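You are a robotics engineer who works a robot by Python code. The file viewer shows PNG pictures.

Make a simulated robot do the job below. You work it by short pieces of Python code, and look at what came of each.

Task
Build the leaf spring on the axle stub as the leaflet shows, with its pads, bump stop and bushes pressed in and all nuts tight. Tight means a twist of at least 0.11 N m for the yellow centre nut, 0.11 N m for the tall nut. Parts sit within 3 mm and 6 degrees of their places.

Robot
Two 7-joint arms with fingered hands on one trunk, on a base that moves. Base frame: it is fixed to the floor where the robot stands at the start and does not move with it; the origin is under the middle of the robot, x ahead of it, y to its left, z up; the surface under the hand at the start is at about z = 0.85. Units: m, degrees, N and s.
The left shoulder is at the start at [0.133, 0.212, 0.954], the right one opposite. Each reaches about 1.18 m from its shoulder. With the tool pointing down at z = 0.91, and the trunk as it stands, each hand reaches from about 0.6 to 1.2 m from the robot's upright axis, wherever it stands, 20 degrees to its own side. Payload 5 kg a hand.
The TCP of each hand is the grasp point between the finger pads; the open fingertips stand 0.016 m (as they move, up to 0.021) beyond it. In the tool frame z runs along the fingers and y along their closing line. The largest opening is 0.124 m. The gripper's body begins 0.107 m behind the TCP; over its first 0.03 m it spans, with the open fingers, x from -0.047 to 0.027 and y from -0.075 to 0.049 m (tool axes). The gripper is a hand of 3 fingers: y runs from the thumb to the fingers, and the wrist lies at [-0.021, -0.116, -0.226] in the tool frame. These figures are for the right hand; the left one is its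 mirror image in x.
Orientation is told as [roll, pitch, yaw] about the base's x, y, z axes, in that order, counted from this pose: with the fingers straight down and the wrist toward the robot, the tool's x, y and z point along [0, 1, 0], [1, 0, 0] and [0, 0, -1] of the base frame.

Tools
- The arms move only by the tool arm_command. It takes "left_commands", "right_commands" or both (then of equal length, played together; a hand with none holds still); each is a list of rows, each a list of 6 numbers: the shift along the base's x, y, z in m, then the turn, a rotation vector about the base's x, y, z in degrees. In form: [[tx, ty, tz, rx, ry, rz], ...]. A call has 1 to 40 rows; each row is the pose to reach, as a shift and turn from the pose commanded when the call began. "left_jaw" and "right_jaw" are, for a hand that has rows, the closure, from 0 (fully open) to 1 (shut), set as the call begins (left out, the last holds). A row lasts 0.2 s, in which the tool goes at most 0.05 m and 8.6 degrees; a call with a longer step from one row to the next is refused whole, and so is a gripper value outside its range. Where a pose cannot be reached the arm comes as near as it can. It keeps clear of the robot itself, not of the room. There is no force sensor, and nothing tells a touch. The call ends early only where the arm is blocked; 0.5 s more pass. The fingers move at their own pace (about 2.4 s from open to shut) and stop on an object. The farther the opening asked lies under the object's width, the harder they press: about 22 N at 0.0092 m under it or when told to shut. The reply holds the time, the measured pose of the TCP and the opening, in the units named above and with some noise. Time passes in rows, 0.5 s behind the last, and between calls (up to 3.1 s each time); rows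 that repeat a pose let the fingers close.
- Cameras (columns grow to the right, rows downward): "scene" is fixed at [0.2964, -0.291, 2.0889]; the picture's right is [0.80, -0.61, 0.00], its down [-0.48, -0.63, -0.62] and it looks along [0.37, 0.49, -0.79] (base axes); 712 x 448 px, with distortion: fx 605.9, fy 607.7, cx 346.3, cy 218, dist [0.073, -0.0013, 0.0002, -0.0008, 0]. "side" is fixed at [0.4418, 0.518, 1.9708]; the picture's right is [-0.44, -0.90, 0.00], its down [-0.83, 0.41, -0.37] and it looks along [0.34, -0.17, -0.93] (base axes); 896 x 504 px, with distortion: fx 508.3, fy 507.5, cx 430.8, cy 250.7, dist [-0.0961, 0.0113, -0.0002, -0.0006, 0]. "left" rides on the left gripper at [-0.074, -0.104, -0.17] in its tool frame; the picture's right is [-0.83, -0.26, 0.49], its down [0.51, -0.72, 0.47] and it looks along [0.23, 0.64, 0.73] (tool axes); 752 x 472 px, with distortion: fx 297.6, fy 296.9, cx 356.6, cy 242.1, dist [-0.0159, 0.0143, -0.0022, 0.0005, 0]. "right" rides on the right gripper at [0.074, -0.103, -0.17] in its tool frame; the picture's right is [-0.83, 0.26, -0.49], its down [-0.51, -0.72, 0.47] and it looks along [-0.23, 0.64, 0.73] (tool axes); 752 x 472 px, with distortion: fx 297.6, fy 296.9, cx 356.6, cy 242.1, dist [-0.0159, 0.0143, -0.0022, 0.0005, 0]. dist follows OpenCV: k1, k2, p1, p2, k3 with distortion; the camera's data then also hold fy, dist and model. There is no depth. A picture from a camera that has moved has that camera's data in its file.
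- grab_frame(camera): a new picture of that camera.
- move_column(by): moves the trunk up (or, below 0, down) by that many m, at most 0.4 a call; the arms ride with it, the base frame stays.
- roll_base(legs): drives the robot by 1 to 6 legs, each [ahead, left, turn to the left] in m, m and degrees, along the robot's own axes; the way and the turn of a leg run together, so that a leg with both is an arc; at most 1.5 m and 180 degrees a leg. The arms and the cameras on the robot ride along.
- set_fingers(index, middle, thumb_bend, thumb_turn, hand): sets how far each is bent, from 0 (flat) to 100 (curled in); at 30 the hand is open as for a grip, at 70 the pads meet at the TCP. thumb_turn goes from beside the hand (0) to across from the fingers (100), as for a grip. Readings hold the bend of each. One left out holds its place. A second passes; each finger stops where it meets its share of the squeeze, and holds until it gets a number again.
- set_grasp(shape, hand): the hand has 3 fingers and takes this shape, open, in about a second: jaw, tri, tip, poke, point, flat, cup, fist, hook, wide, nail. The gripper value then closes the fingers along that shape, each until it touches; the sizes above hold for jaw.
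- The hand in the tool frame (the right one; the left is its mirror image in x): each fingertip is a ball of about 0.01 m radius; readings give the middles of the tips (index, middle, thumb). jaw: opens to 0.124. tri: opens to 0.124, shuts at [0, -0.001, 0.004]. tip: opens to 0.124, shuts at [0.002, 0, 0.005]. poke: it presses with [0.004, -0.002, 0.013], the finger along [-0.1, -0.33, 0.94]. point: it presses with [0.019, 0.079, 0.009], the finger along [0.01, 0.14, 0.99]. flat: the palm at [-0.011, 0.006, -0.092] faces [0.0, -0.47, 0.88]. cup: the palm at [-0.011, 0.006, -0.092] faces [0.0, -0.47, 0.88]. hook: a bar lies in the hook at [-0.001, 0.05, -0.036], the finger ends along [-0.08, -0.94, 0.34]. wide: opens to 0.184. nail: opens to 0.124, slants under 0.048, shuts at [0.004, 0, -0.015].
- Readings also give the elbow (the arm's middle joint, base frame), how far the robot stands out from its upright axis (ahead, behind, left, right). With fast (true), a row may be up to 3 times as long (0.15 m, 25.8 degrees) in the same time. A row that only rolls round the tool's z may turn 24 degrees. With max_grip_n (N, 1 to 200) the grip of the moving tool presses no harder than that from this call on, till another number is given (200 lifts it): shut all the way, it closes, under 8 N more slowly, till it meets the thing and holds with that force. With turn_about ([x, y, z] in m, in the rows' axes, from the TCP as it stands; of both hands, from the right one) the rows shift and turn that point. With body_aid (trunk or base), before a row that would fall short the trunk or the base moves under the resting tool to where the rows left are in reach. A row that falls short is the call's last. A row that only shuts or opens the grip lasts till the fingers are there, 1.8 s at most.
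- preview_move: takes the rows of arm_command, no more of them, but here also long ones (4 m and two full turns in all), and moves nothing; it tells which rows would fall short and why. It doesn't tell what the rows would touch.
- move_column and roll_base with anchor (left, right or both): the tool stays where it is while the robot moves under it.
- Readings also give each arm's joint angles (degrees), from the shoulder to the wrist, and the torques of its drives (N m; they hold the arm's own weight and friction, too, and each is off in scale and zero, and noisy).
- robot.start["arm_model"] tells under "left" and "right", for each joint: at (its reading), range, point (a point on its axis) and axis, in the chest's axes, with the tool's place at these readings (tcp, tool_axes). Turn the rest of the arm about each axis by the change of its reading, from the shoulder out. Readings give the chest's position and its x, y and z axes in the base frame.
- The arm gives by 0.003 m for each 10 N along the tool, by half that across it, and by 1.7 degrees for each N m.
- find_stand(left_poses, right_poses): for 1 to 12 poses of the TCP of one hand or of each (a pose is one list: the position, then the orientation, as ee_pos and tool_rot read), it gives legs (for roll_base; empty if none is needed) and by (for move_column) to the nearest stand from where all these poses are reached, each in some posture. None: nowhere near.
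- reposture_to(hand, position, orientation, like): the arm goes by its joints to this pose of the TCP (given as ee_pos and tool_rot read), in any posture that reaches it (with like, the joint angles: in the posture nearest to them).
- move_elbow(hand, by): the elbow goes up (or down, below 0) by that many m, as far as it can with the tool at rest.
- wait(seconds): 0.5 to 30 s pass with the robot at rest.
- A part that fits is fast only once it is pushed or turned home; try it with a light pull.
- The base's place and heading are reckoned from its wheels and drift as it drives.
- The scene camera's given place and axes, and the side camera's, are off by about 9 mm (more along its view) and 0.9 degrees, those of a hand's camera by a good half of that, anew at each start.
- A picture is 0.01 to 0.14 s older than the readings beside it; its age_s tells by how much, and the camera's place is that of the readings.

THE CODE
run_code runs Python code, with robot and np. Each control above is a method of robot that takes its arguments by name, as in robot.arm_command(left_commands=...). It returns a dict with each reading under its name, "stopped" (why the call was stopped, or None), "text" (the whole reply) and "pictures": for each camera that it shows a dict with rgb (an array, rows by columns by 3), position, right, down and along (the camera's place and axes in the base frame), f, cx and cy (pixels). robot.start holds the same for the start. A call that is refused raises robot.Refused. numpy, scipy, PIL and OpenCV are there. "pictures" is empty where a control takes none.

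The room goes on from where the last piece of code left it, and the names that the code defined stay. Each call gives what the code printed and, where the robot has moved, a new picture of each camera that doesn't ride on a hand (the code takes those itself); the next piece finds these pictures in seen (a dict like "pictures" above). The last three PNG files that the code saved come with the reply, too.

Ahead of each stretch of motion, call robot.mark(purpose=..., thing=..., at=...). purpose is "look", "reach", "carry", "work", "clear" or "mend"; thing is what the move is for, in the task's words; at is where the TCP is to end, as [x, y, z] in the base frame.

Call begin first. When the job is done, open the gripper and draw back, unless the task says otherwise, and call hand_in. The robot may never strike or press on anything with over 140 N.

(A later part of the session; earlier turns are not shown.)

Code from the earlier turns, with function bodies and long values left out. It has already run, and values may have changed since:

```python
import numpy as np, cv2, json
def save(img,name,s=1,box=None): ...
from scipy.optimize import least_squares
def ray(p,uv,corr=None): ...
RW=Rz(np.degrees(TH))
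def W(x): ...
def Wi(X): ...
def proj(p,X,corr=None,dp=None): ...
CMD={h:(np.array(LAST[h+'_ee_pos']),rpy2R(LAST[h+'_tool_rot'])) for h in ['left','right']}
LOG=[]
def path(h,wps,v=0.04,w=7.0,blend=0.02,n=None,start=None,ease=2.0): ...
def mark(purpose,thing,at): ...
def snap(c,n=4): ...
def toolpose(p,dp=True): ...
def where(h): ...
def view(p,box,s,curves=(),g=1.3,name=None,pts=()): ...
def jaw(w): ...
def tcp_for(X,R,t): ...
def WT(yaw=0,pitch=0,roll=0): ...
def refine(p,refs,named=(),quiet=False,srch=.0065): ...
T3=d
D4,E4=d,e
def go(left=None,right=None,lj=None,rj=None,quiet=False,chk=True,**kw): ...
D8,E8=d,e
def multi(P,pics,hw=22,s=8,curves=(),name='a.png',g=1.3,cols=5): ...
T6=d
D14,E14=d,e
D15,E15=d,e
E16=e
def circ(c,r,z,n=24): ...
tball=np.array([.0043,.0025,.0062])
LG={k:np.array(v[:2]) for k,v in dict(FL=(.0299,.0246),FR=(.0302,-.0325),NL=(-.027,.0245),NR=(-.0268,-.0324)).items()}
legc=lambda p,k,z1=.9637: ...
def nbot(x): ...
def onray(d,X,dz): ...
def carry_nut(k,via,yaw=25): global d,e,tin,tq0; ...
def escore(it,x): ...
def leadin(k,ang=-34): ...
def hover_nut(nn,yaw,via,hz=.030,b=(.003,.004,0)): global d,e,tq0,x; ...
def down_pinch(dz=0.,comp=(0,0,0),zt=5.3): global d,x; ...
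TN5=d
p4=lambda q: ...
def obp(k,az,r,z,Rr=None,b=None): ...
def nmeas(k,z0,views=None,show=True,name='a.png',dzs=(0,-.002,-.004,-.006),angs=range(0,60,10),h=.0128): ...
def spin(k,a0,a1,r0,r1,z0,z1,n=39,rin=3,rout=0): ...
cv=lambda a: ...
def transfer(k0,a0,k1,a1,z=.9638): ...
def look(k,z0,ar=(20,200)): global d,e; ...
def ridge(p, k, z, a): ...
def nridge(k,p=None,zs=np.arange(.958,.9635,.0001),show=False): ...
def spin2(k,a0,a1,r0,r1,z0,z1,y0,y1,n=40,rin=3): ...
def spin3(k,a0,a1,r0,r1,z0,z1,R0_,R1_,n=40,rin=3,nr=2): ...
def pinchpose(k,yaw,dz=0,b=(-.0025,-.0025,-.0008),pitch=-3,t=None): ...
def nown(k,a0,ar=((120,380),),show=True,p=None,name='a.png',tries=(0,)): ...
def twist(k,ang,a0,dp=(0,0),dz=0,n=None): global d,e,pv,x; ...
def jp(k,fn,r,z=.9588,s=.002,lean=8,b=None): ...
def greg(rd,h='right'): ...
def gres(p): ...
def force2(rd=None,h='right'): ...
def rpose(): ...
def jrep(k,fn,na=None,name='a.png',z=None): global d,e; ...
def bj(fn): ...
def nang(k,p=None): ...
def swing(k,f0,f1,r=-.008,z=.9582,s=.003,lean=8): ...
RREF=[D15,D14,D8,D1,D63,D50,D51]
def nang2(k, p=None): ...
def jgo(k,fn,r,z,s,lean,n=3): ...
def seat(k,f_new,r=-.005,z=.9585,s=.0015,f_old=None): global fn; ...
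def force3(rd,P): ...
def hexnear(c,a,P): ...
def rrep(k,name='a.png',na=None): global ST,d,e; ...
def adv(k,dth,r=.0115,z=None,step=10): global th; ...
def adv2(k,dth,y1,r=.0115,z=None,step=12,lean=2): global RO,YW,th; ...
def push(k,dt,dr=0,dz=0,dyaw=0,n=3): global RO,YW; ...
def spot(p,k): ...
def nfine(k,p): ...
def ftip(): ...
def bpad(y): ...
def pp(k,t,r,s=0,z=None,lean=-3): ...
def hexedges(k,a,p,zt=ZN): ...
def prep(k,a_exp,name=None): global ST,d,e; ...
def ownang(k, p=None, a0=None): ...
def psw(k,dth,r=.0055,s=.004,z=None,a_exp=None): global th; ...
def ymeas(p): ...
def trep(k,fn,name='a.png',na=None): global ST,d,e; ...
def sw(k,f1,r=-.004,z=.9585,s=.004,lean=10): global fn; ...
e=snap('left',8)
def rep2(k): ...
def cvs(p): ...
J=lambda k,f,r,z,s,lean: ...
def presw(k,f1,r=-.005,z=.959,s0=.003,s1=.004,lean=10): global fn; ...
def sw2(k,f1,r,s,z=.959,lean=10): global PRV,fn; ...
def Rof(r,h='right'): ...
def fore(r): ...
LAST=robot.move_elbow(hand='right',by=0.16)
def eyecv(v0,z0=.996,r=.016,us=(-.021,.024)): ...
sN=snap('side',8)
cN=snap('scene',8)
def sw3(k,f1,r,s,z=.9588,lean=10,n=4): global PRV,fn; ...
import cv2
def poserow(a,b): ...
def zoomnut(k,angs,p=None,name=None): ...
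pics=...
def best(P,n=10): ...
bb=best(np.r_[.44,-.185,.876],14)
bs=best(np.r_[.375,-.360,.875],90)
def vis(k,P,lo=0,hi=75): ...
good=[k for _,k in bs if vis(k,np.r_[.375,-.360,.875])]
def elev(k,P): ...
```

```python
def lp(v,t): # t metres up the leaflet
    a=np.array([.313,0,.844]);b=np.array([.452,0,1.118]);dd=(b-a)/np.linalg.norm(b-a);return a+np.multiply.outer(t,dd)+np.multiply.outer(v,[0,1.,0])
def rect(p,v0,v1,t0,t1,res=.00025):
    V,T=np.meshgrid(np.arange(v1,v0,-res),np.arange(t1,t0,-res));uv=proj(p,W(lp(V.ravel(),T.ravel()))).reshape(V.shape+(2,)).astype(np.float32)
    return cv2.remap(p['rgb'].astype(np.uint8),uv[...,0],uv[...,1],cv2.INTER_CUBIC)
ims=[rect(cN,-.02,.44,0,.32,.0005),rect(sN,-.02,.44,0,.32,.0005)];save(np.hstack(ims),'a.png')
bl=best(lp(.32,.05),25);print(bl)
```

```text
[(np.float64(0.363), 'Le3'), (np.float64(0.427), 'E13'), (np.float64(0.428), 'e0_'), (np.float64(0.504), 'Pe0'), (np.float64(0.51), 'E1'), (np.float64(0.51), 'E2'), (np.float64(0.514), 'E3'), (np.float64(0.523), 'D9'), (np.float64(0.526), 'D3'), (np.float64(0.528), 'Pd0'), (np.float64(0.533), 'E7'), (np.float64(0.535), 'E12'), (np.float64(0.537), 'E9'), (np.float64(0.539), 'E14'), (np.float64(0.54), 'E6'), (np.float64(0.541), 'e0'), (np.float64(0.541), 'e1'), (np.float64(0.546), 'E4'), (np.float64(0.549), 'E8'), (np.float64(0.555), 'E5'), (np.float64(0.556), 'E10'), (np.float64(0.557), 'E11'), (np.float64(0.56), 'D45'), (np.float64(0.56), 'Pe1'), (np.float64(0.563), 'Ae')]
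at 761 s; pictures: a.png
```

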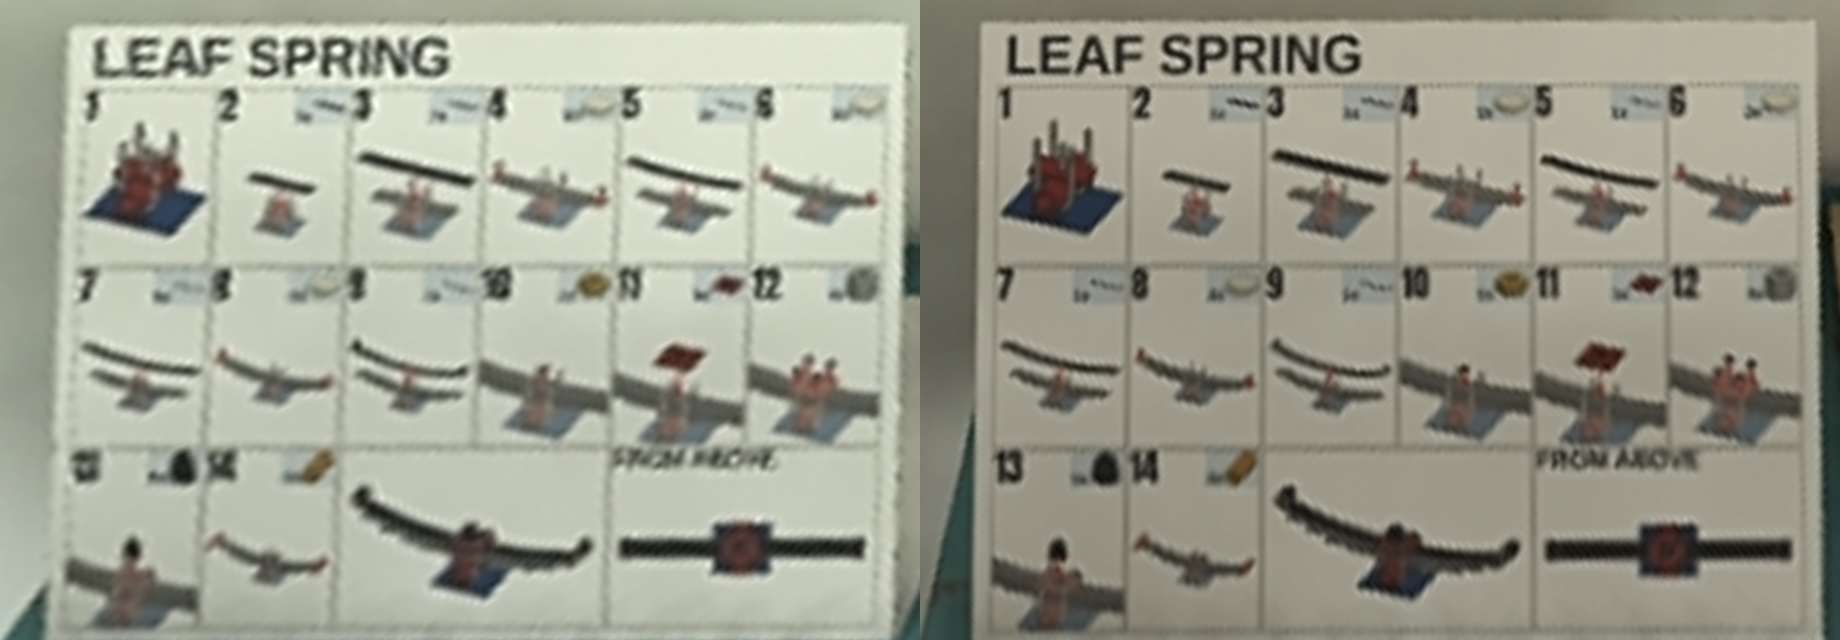

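```python
ims=[rect(p,-.01,.41,0,.10,.00025) for p in [pics['Le3'],pics['E13'],sN,e]]
save(np.vstack(ims),'a.png')
```

```text
at 761 s; pictures: a.png
```

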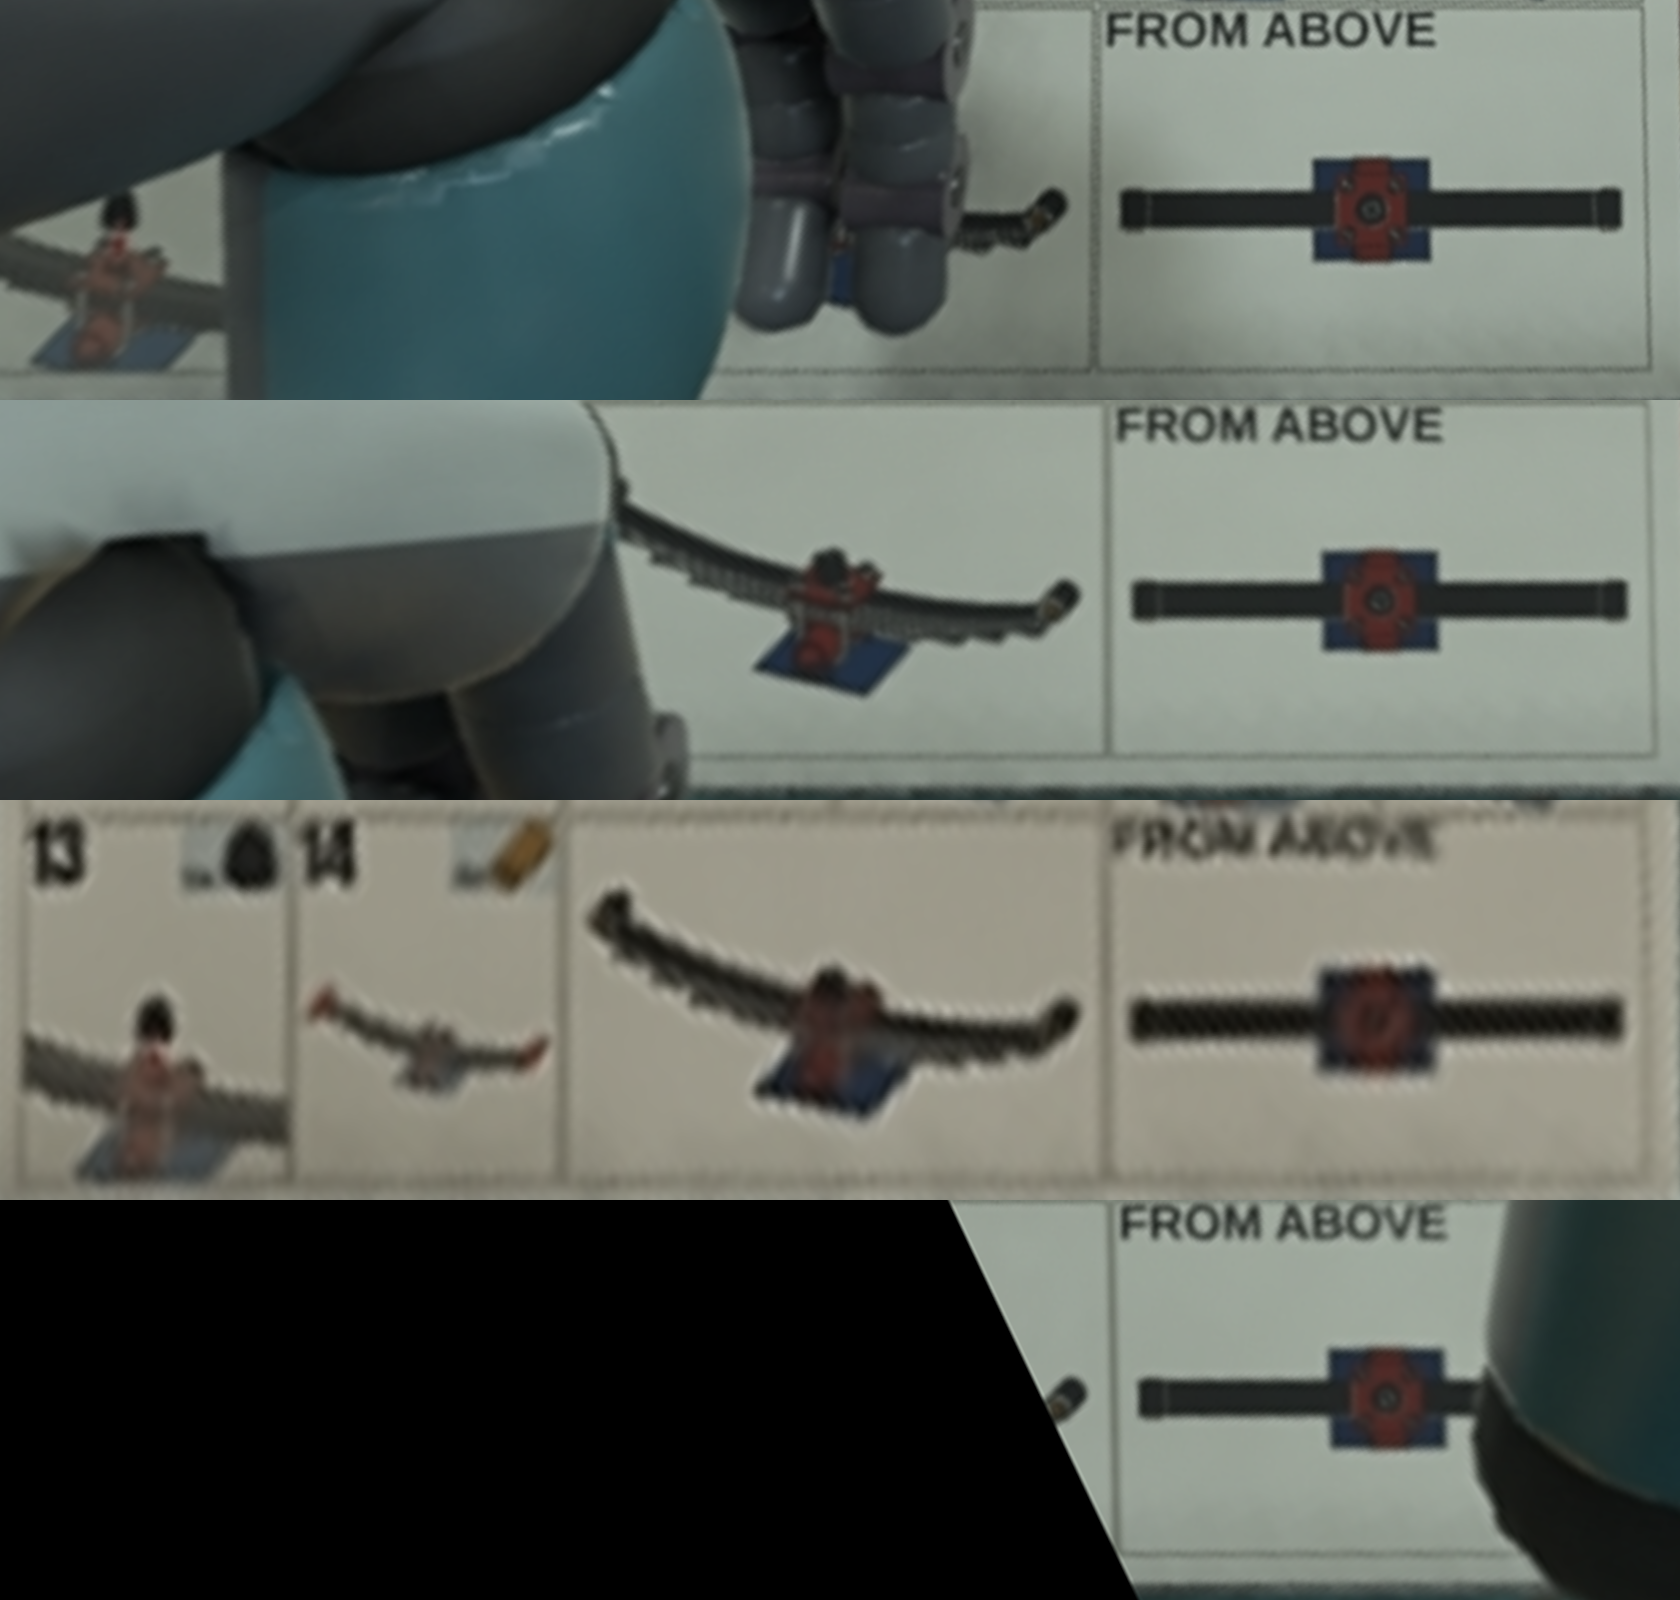

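```python
P14=lp(.305,.05);cand=[]
for dist,k in best(P14,400):
    p=pics[k];im=rect(p,.27,.34,.0,.10,.001).astype(float)
    g=im.mean(2);med=np.median(im.reshape(-1,3),0)
    red=((im[...,0]-im[...,1])>25).sum()
    c=proj(p,W(np.array([P14,P14+[0,.01,0],lp(.305,.06)])));sc=np.sqrt(abs(np.cross(c[1]-c[0],c[2]-c[0])))/10
    if med.min()>110 and (g>100).mean()>.8 and red>8: cand.append((round(sc,2),k))
cand.sort(reverse=True);print(cand[:20])
ims=[rect(pics[k],.265,.41,0,.10,.0003) for _,k in cand[:8]]
while len(ims)%4: ims.append(ims[0]*0)
save(np.vstack([np.hstack(ims[i:i+4]) for i in range(0,len(ims),4)]),'a.png')
```

```text
[(np.float64(0.89), 'D45'), (np.float64(0.86), 'D47'), (np.float64(0.85), 'D46'), (np.float64(0.62), 'Pd0'), (np.float64(0.61), 'D3'), (np.float64(0.57), 'Bd')]
at 761 s; pictures: a.png
```

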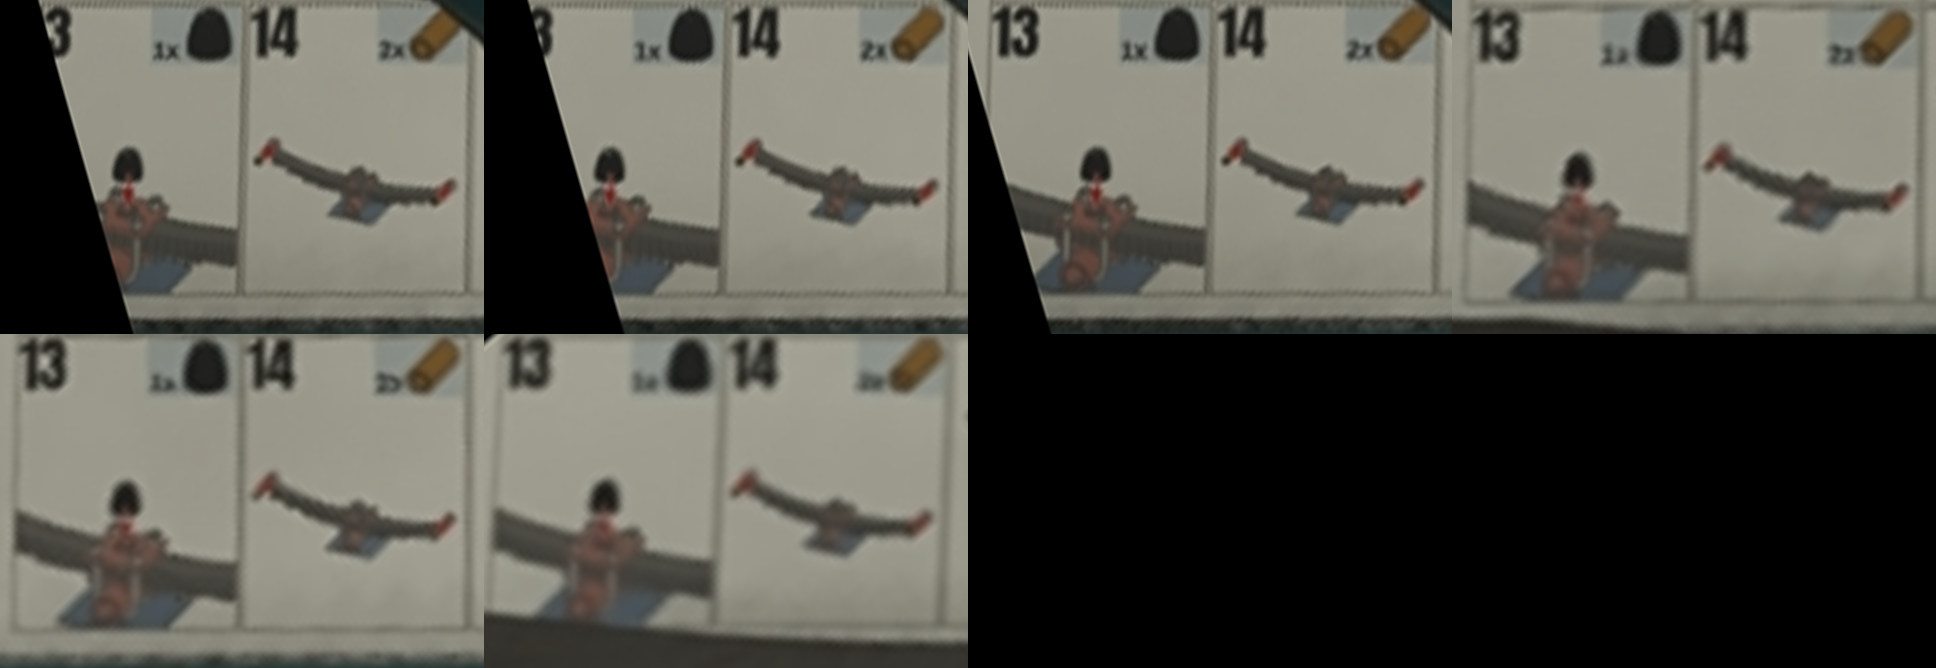

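```python
print([ (k,pics[k].get('nl')) for k in ['T3','TN5','C6','C7','F10','T6','TN1']])
def bcv(x,prof): return [circ(x,r,x[2]+z,40) for r,z in prof]
prof=[(.0185,0),(.0175,.018),(.012,.036),(.007,.041)]
multi(np.r_[.375,-.360,.875],[pics[k] for k in ['T3','TN5','C6','F10','T6']]+[sN,cN],hw=40,s=5,g=2.0,curves=bcv([.375,-.360,.856],prof),name='a.png',cols=4)
```

```text
[('T3', 4), ('TN5', 6), ('C6', None), ('C7', None), ('F10', None), ('T6', 8), ('TN1', 8)]
at 761 s; pictures: a.png
```

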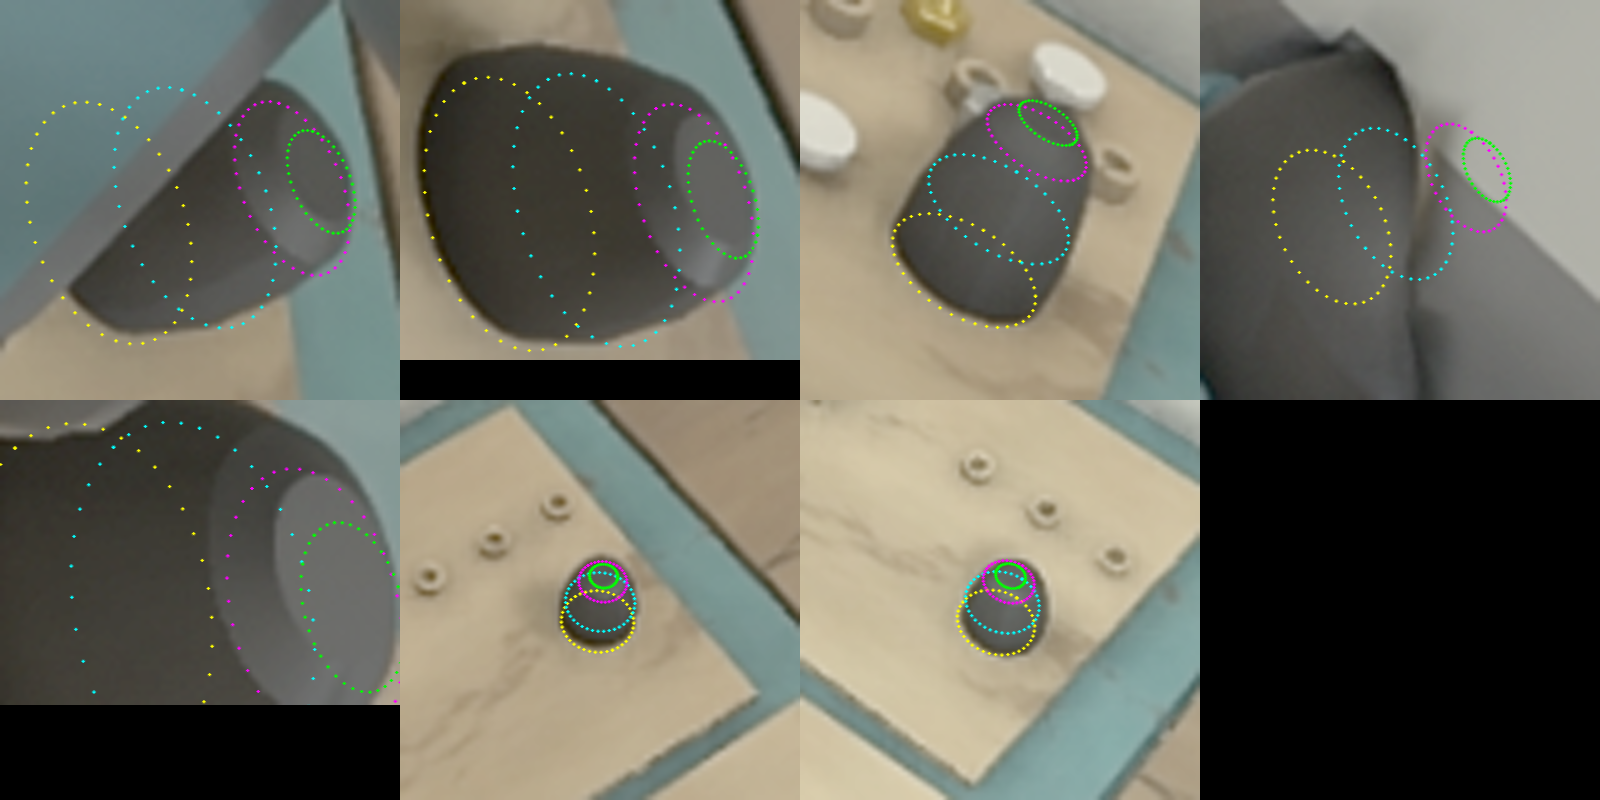

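```python
from scipy.spatial import ConvexHull
def profof(x): return [(x[2],0),(x[3],.008),(x[4],.018),(x[5],.027),(x[6],x[8]),(x[7],x[9])]
def hullpts(p,x,c=None):
    P=np.vstack([circ(x[:2],r,.856+z,48) for r,z in profof(x)]);uv=proj(p,P);return uv[ConvexHull(uv).vertices]
def darkcont(p,P,hw,thr):
    c=np.round(proj(p,W(P))).astype(int);im=p['rgb'].astype(np.float32);S=6
    x0,y0=max(c[0]-hw,0),max(c[1]-hw,0);sub=cv2.resize(im[y0:c[1]+hw,x0:c[0]+hw],None,fx=S,fy=S,interpolation=cv2.INTER_CUBIC)
    m=((sub.max(2)<thr)&(np.abs(sub[...,0]-sub[...,2])<16)).astype(np.uint8);n,lab=cv2.connectedComponents(m);m=(lab==lab[(c[1]-y0)*S,(c[0]-x0)*S]).astype(np.uint8)
    ct=max(cv2.findContours(m,cv2.RETR_EXTERNAL,cv2.CHAIN_APPROX_NONE)[0],key=len)[::6,0].astype(float)
    return (ct+.5)/S-.5+[x0,y0]
P=np.r_[.377,-.360,.875]
CT=[(pics[k],darkcont(pics[k],P,50,th)) for k,th in [('TN5',72),('C6',95),('C7',95),('T3',70)]]
def sd(h,q):
    E=np.roll(h,-1,0)-h;N=np.c_[E[:,1],-E[:,0]];N/=np.linalg.norm(N,axis=1)[:,None]
    return np.max(np.einsum('ijk,jk->ij',q[:,None]-h[None],N),1)
x0=np.array([.377,-.360,.0195,.0195,.018,.016,.0135,.009,.035,.0395])
def f(y):
    x=y[:10];r=[]
    for i,(p,q) in enumerate(CT): r.append(sd(hullpts(p,x)+(y[10:12] if i in(1,2) else 0),q)/.4)
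    return np.r_[np.concatenate(r),(x-x0)/.002,y[10:]/1.]
s=least_squares(f,np.r_[x0,0,0],x_scale=[1e-3]*10+[1,1],loss='cauchy');xb=s.x[:10];print(np.round(xb*1000,1),s.x[10:])
multi(P,[pics[k] for k in ['T3','TN5','C6','T6']]+[sN,cN],hw=44,s=5,g=2.0,curves=bcv([*xb[:2],.856],profof(xb)),name='a.png',cols=3)
```

```text
[ 377.5 -360.5   19.4   19.8   18.1   16.6   13.3    8.    36.3   40.5] [-0.1059 -1.097 ]
at 761 s; pictures: a.png
```

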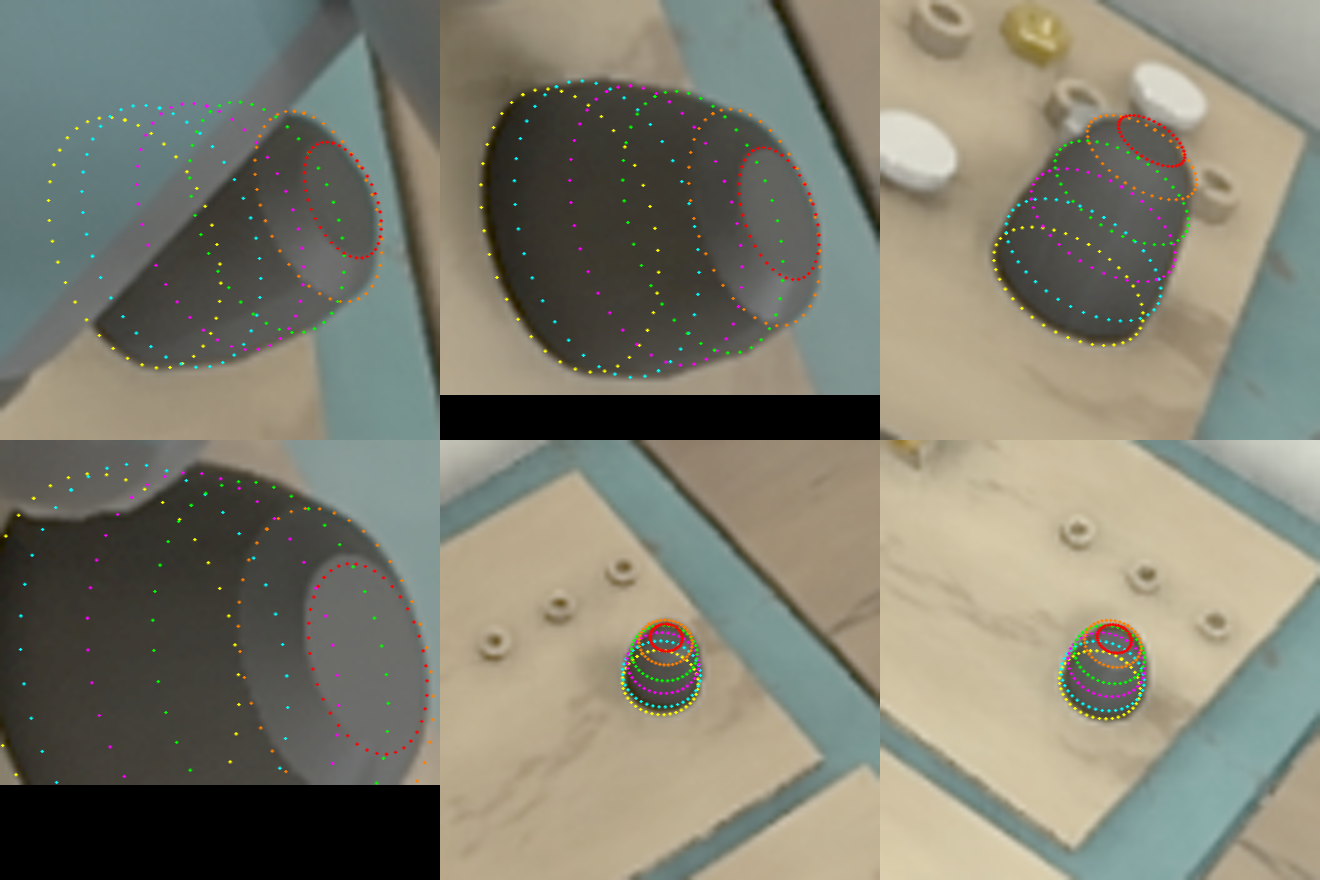

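```python
BS=xb[:2].copy()
last=None
for c,r in LOG:
    if r['clock']>440 and r['clock']<660:
        t=Wi(np.array(r['right_ee_pos']));f=fore(r)
        if last is None or np.linalg.norm(t-last)>.03:
            print(r['clock'],np.round(t*1000),np.round(np.array(r['right_tool_rot'])-[0,0,10.3]),'elb',f[0],'clr',f[2][0],r['right_joint angles']);last=t
```

```text
441.0 [  5. -26. 952.] [  6. -22.  36.] elb [-188. -593. 1229.] clr 0.168 [147.6, 45.7, -113.6, 136.0, 33.6, -43.8, 87.5]
460.1 [ -5.   7. 954.] [  8. -29. -16.] elb [ -84. -369. 1265.] clr 0.226 [146.6, 16.1, -110.0, 135.3, 42.5, -107.3, 134.4]
469.1 [  6. -31. 953.] [  7. -29.  93.] elb [-180. -544. 1297.] clr 0.098 [157.5, 37.9, -135.3, 109.9, 17.1, 37.1, 78.3]
473.2 [  7.   2. 957.] [  6. -29.  79.] elb [-181. -565. 1272.] clr 0.109 [154.5, 40.9, -127.7, 117.1, 10.4, 16.9, 90.7]
475.3 [ -4. -30. 994.] [  6. -29.  79.] elb [-218. -603. 1272.] clr 0.128 [156.5, 47.4, -125.3, 119.6, -3.1, 19.9, 104.7]
479.5 [422. -98. 944.] [ 0. -1. -2.] elb [ -60. -364. 1200.] clr 0.18 [137.4, 15.2, -108.8, 56.7, 80.3, -56.8, 50.7]
482.6 [449. -91. 882.] [-0. -1. -2.] elb [ -49. -325. 1154.] clr 0.132 [131.4, 10.7, -107.5, 47.1, 79.0, -53.9, 47.0]
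490.1 [  3.  -0. 984.] [ 0. -1.  1.] elb [-116. -461. 1284.] clr 0.256 [149.2, 27.2, -100.8, 125.1, 70.1, -83.1, 100.1]
494.5 [  1.  -1. 951.] [-1. -1.  0.] elb [-109. -456. 1265.] clr 0.232 [146.7, 26.4, -102.5, 125.8, 67.0, -83.6, 102.0]
499.9 [ 324. -148.  920.] [ 0. -3. 83.] elb [ -79. -448. 1104.] clr 0.144 [123.5, 25.7, -82.3, 53.3, 118.4, -72.7, -59.2]
506.9 [ 325. -147.  879.] [-0. -3. 83.] elb [ -78. -449. 1085.] clr 0.126 [121.5, 25.7, -83.5, 53.4, 118.5, -70.2, -60.7]
512.9 [ 31. -35. 990.] [ 0. -3. 25.] elb [-153. -544. 1249.] clr 0.227 [147.5, 38.5, -100.5, 125.1, 69.1, -65.3, 69.7]
521.9 [ 364. -112.  899.] [ 0. -3. 53.] elb [ -80. -448. 1113.] clr 0.131 [126.0, 26.1, -90.3, 61.0, 105.1, -52.7, -22.6]
529.8 [-24. -34. 989.] [-0. -3. 25.] elb [-155. -547. 1255.] clr 0.244 [148.0, 39.1, -98.8, 132.2, 68.4, -69.1, 75.7]
539.1 [ 482. -274.  899.] [  0.  -3. -36.] elb [ -52. -358. 1143.] clr 0.131 [130.7, 14.3, -104.9, 38.2, 67.5, -67.4, 68.0]
546.5 [ 33.  22. 989.] [ 0. -3. 25.] elb [-118. -487. 1254.] clr 0.232 [145.8, 31.0, -98.6, 121.5, 68.1, -67.7, 73.6]
556.6 [ 421. -349.  900.] [  0.  -3. -89.] elb [ -45. -260. 1118.] clr 0.11 [127.2, 2.9, -105.4, 12.8, 65.6, -94.4, 97.5]
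565.4 [-25.  23. 989.] [ 0. -3. 20.] elb [-121. -479. 1271.] clr 0.252 [147.8, 29.8, -97.9, 128.9, 67.2, -74.0, 85.6]
573.3 [ -52.   30. 1012.] [  6. -19.  18.] elb [-132. -496. 1273.] clr 0.261 [148.8, 32.0, -99.2, 140.2, 47.6, -75.9, 102.8]
576.6 [-53.  30. 969.] [  6. -19.  18.] elb [-119. -489. 1245.] clr 0.229 [145.1, 31.1, -102.6, 141.3, 41.0, -76.9, 105.5]
601.2 [ 22.  40. 968.] [  6. -19.  18.] elb [-117. -493. 1237.] clr 0.203 [144.4, 31.5, -103.9, 131.9, 41.1, -69.0, 99.3]
624.1 [ 51. -33. 970.] [  6. -19.  18.] elb [-161. -563. 1226.] clr 0.185 [144.0, 41.6, -105.8, 132.0, 40.7, -61.9, 92.2]
641.0 [ 28. -53. 967.] [  6. -19.  18.] elb [-177. -586. 1222.] clr 0.19 [144.8, 44.7, -106.4, 136.1, 40.0, -62.9, 92.8]
642.5 [-24. -60. 970.] [  6. -19.  18.] elb [-191. -597. 1224.] clr 0.219 [145.9, 46.3, -106.1, 143.1, 39.7, -67.1, 96.0]
at 761 s; pictures: none, as the robot has not moved
```

```python
end=J('NR',215,.020,1.02,.012,-12)
mark('clear','near-right tall nut',end[0])
rows=path('right',[J('NR',208,.005,.959,.012,8),J('NR',215,.0225,.9615,.014,0)],n=6,ease=1,blend=0)
rows+=path('right',[J('NR',215,.0235,.980,.014,-3),end],n=5,ease=1.5,blend=.008,w=8,start=rows[-1])
for a,b in rows: print(np.round(Wi(a+b@tball)*1000), end=' ')
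go(right=rows,quiet=True);print(LAST['stopped'],fore(LAST),LAST['right_joint angles'],force2())
if not LAST['stopped']:
    LAST=robot.move_elbow(hand='right',by=0.3);print(LAST['stopped'],fore(LAST),LAST['right_joint angles'],force2());where('right')
e=snap('left',8); refine(e,[E16,E15,E14,E8,E4],named=[],quiet=True)
print([(k,nang2(k)) for k in LG]);save(np.vstack([np.hstack([zoomnut('NR',(54,)),zoomnut('NL',(46,))]),np.hstack([zoomnut('FR',(27,)),zoomnut('FL',(26,))])]),'a.png')
```

```text
[-26. -17. 960.] [-34. -21. 960.] [-39. -24. 961.] [-43. -27. 962.] [-48. -29. 962.] [-51. -31. 963.] [-51. -31. 968.] [-51. -31. 985.] [ -49.  -31. 1000.] [ -48.  -31. 1016.] [ -47.  -31. 1021.] None (array([-150., -572., 1046.]), array([-125., -170., 1233.]), array([ 0.184,  0.544, -0.021])) [114.1, 41.9, -57.4, 133.3, 72.4, -79.4, 47.4] [ 0.3 -0.7  0.8]
None (array([-243., -583., 1342.]), array([-125., -169., 1232.]), array([ 0.267,  0.941, -0.021])) [168.6, 43.7, -118.0, 133.3, 81.1, -38.0, 58.6] [-0.8 -1.1  1.3]
right true [ -48.1  -40.9 1026.2] rpy [ 5.82 -7.44 41.99] off cmd [-1.7 -4.1 -0.3]
[('FL', (np.float64(35.0), np.float64(960.7), np.float64(0.3), np.float64(1.9))), ('FR', (np.float64(34.0), np.float64(960.7), np.float64(-0.0), np.float64(1.9))), ('NL', (np.float64(47.0), np.float64(960.7), np.float64(0.3), np.float64(2.2))), ('NR', (np.float64(0.0), np.float64(960.7), np.float64(0.3), np.float64(1.0)))]
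at 767 s; pictures: scene, side, a.png
```

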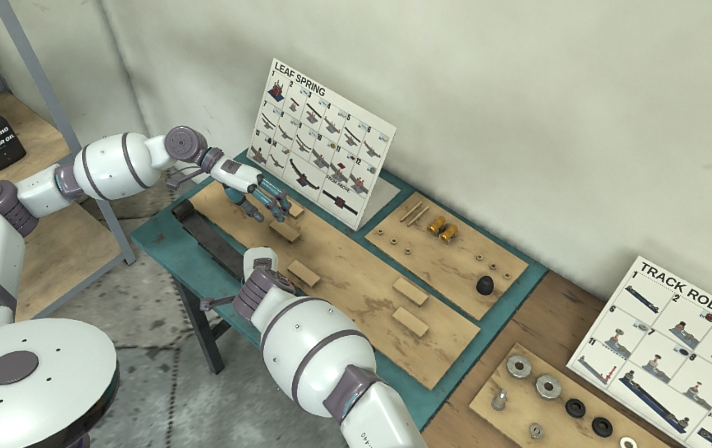

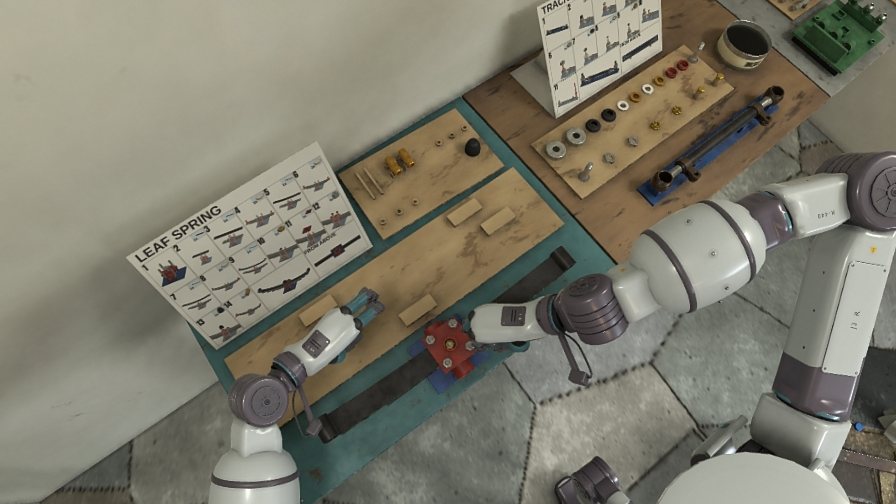

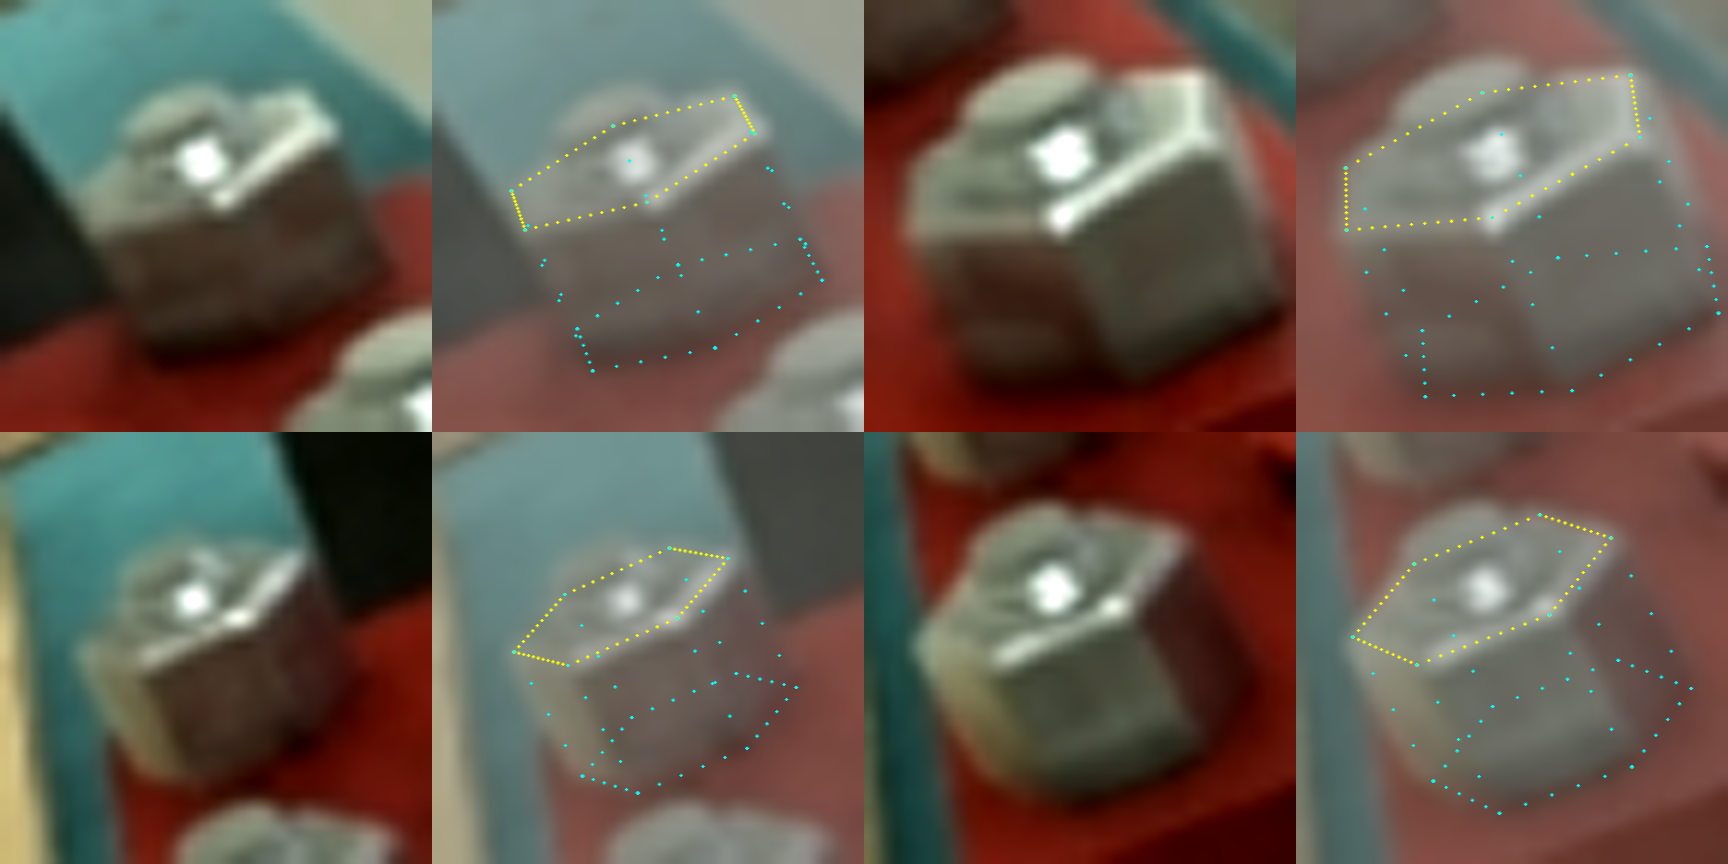

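```python
Rb=WT(0,0);tb=np.array([-.004,.001,.0045]);bt=np.array([-.0025,-.004,0])
Gb=tcp_for(np.r_[BS,.878],Rb,tb);print(Gb)
mark('reach','bump stop',Gb)
LAST=robot.set_grasp(shape='jaw',hand='right')
rows=path('right',[(np.r_[.10,-.11,1.035],WT(25,-3)),(Gb-bt+[-.02,.015,.085],Rb),(Gb-bt+[0,0,.040],Rb)],v=.045,blend=.05)
print(len(rows));go(right=rows,rj=jaw(.050));print(fore(LAST))
d=snap('right',8);refine(d,RREF+[T6,TN5,T3],named=[]);pos,Rm=toolpose(d);print(Wi(pos)*1000,(pos-CMD['right'][0])@RW*1000,LAST['right_fingertips'])
save(view(d,(0,0,752,472),2,bcv([*BS,.856],profof(xb))),'a.png')
```

```text
[ 0.3765 -0.3565  0.8825]
15
right t 771.6 at [ 375.6 -357.7  922. ] err [-3.4 -5.2 -0.5] [ 0.1   0.1  -0.06] w 0.0511 bend [54.0, 54.0, 53.0, 100.0] elb [-0.15 -0.56  1.17]
   right joints allow a turn about the tool's z of [110.0, -80.0]
(array([-145., -559., 1172.]), array([ 260., -379., 1148.]), array([0.224, 0.615, 0.024]))
right refined n 8 / 8 dp [ 1.9 -0.3 -1.5] [ 0.   -0.03  0.04] med res 0.76
[ 376.9059 -356.3186  920.5989] [-2.1304 -3.7705 -1.9011] [[0.0083, 0.0347, 0.0051], [-0.015, 0.0352, 0.0045], [0.0002, -0.0362, 0.0027]]
at 772 s; pictures: scene, side, a.png
```

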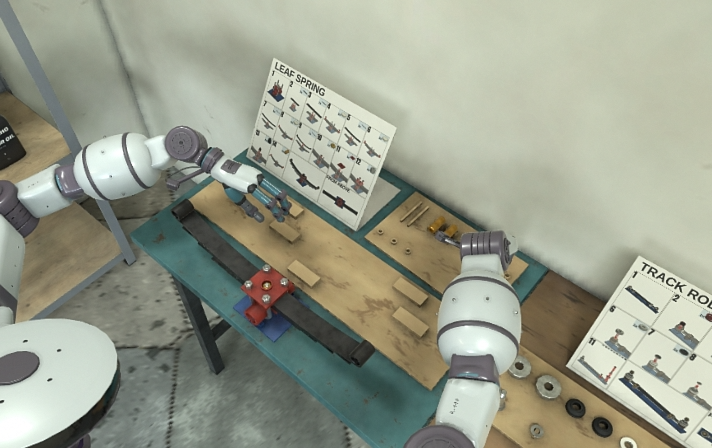

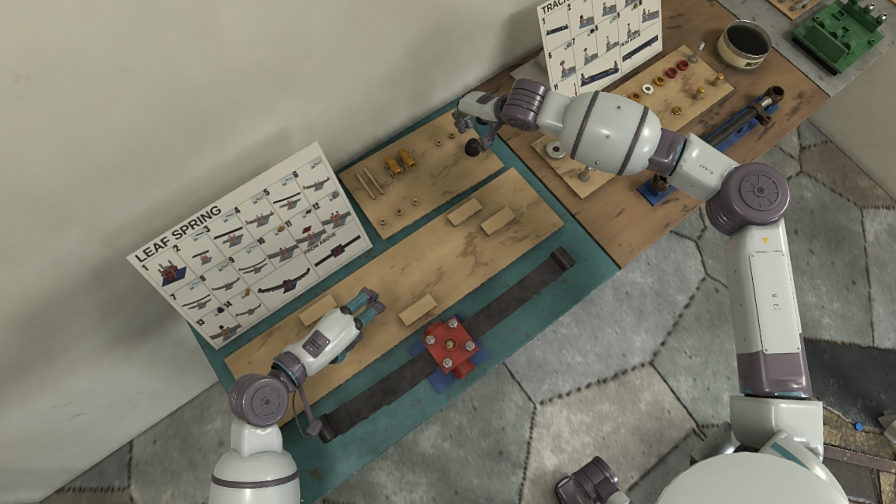

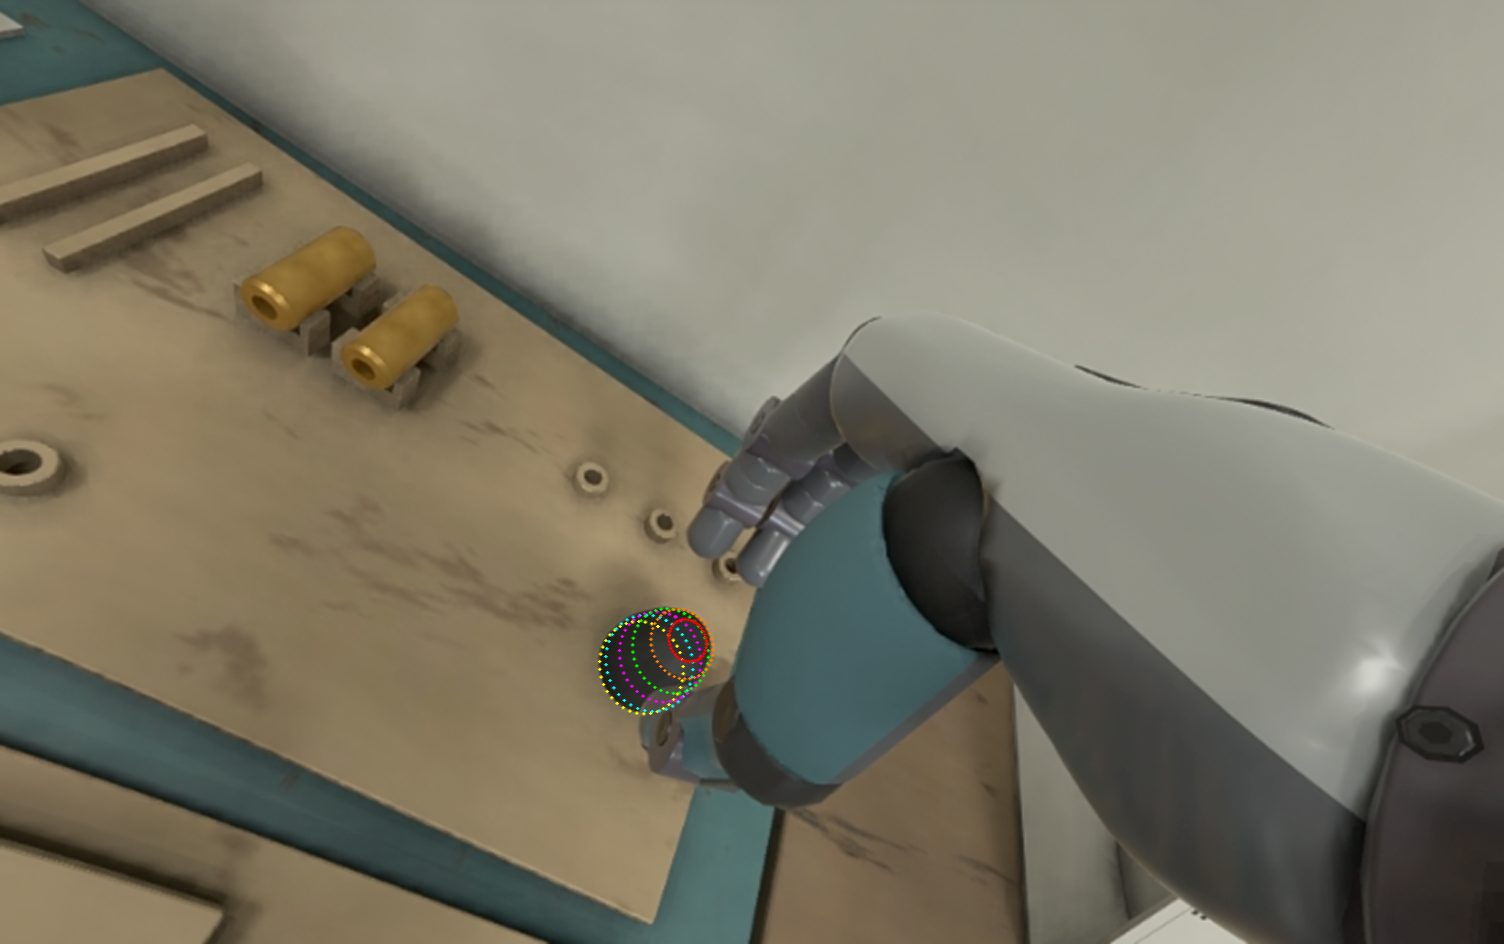

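```python
TB1=d
tgt=Wi(CMD['right'][0])+(Gb-Wi(pos))+[-.0002,0,0]
go(right=path('right',[(tgt,Rb)],n=5,ease=1.5),quiet=True)
go(right=[CMD['right']],rj=jaw(.016));print(LAST['right_fingertips'],force2())
d=snap('right',8);refine(d,RREF+[T6,TN5,TB1],named=[]);pos,Rm=toolpose(d);print(Wi(pos)*1000,(pos-CMD['right'][0])@RW*1000)
multi(np.r_[BS,.876],[d,snap('side',6)],hw=60,s=6,g=2,curves=bcv([*BS,.856],profof(xb)),name='a.png')
```

```text
right t 774.8 at [ 375.8 -357.7  885.7] err [-2.7 -5.   1.3] [ 0.2  -0.   -0.06] w 0.0263 bend [62.0, 62.0, 61.0, 100.0] elb [-0.14 -0.56  1.16]
   right joints allow a turn about the tool's z of [110.0, -80.0]
[[0.009, 0.0225, 0.0054], [-0.0157, 0.0225, 0.0045], [0.0001, -0.025, 0.0028]] [-0.  -0.  -1.3]
code7:14: RuntimeWarning: overflow encountered in cast
  uv=proj(p,W(np.stack([U.ravel(),V.ravel(),Z.ravel()],1))).astype(np.float32)
right refined n 23 / 24 dp [ 1.8 -1.4 -2.3] [ 0.02  0.01 -0.03] med res 0.13
[ 376.2125 -357.5797  884.1504] [-2.2543 -4.8022 -0.2506]
at 775 s; pictures: scene, side, a.png
```

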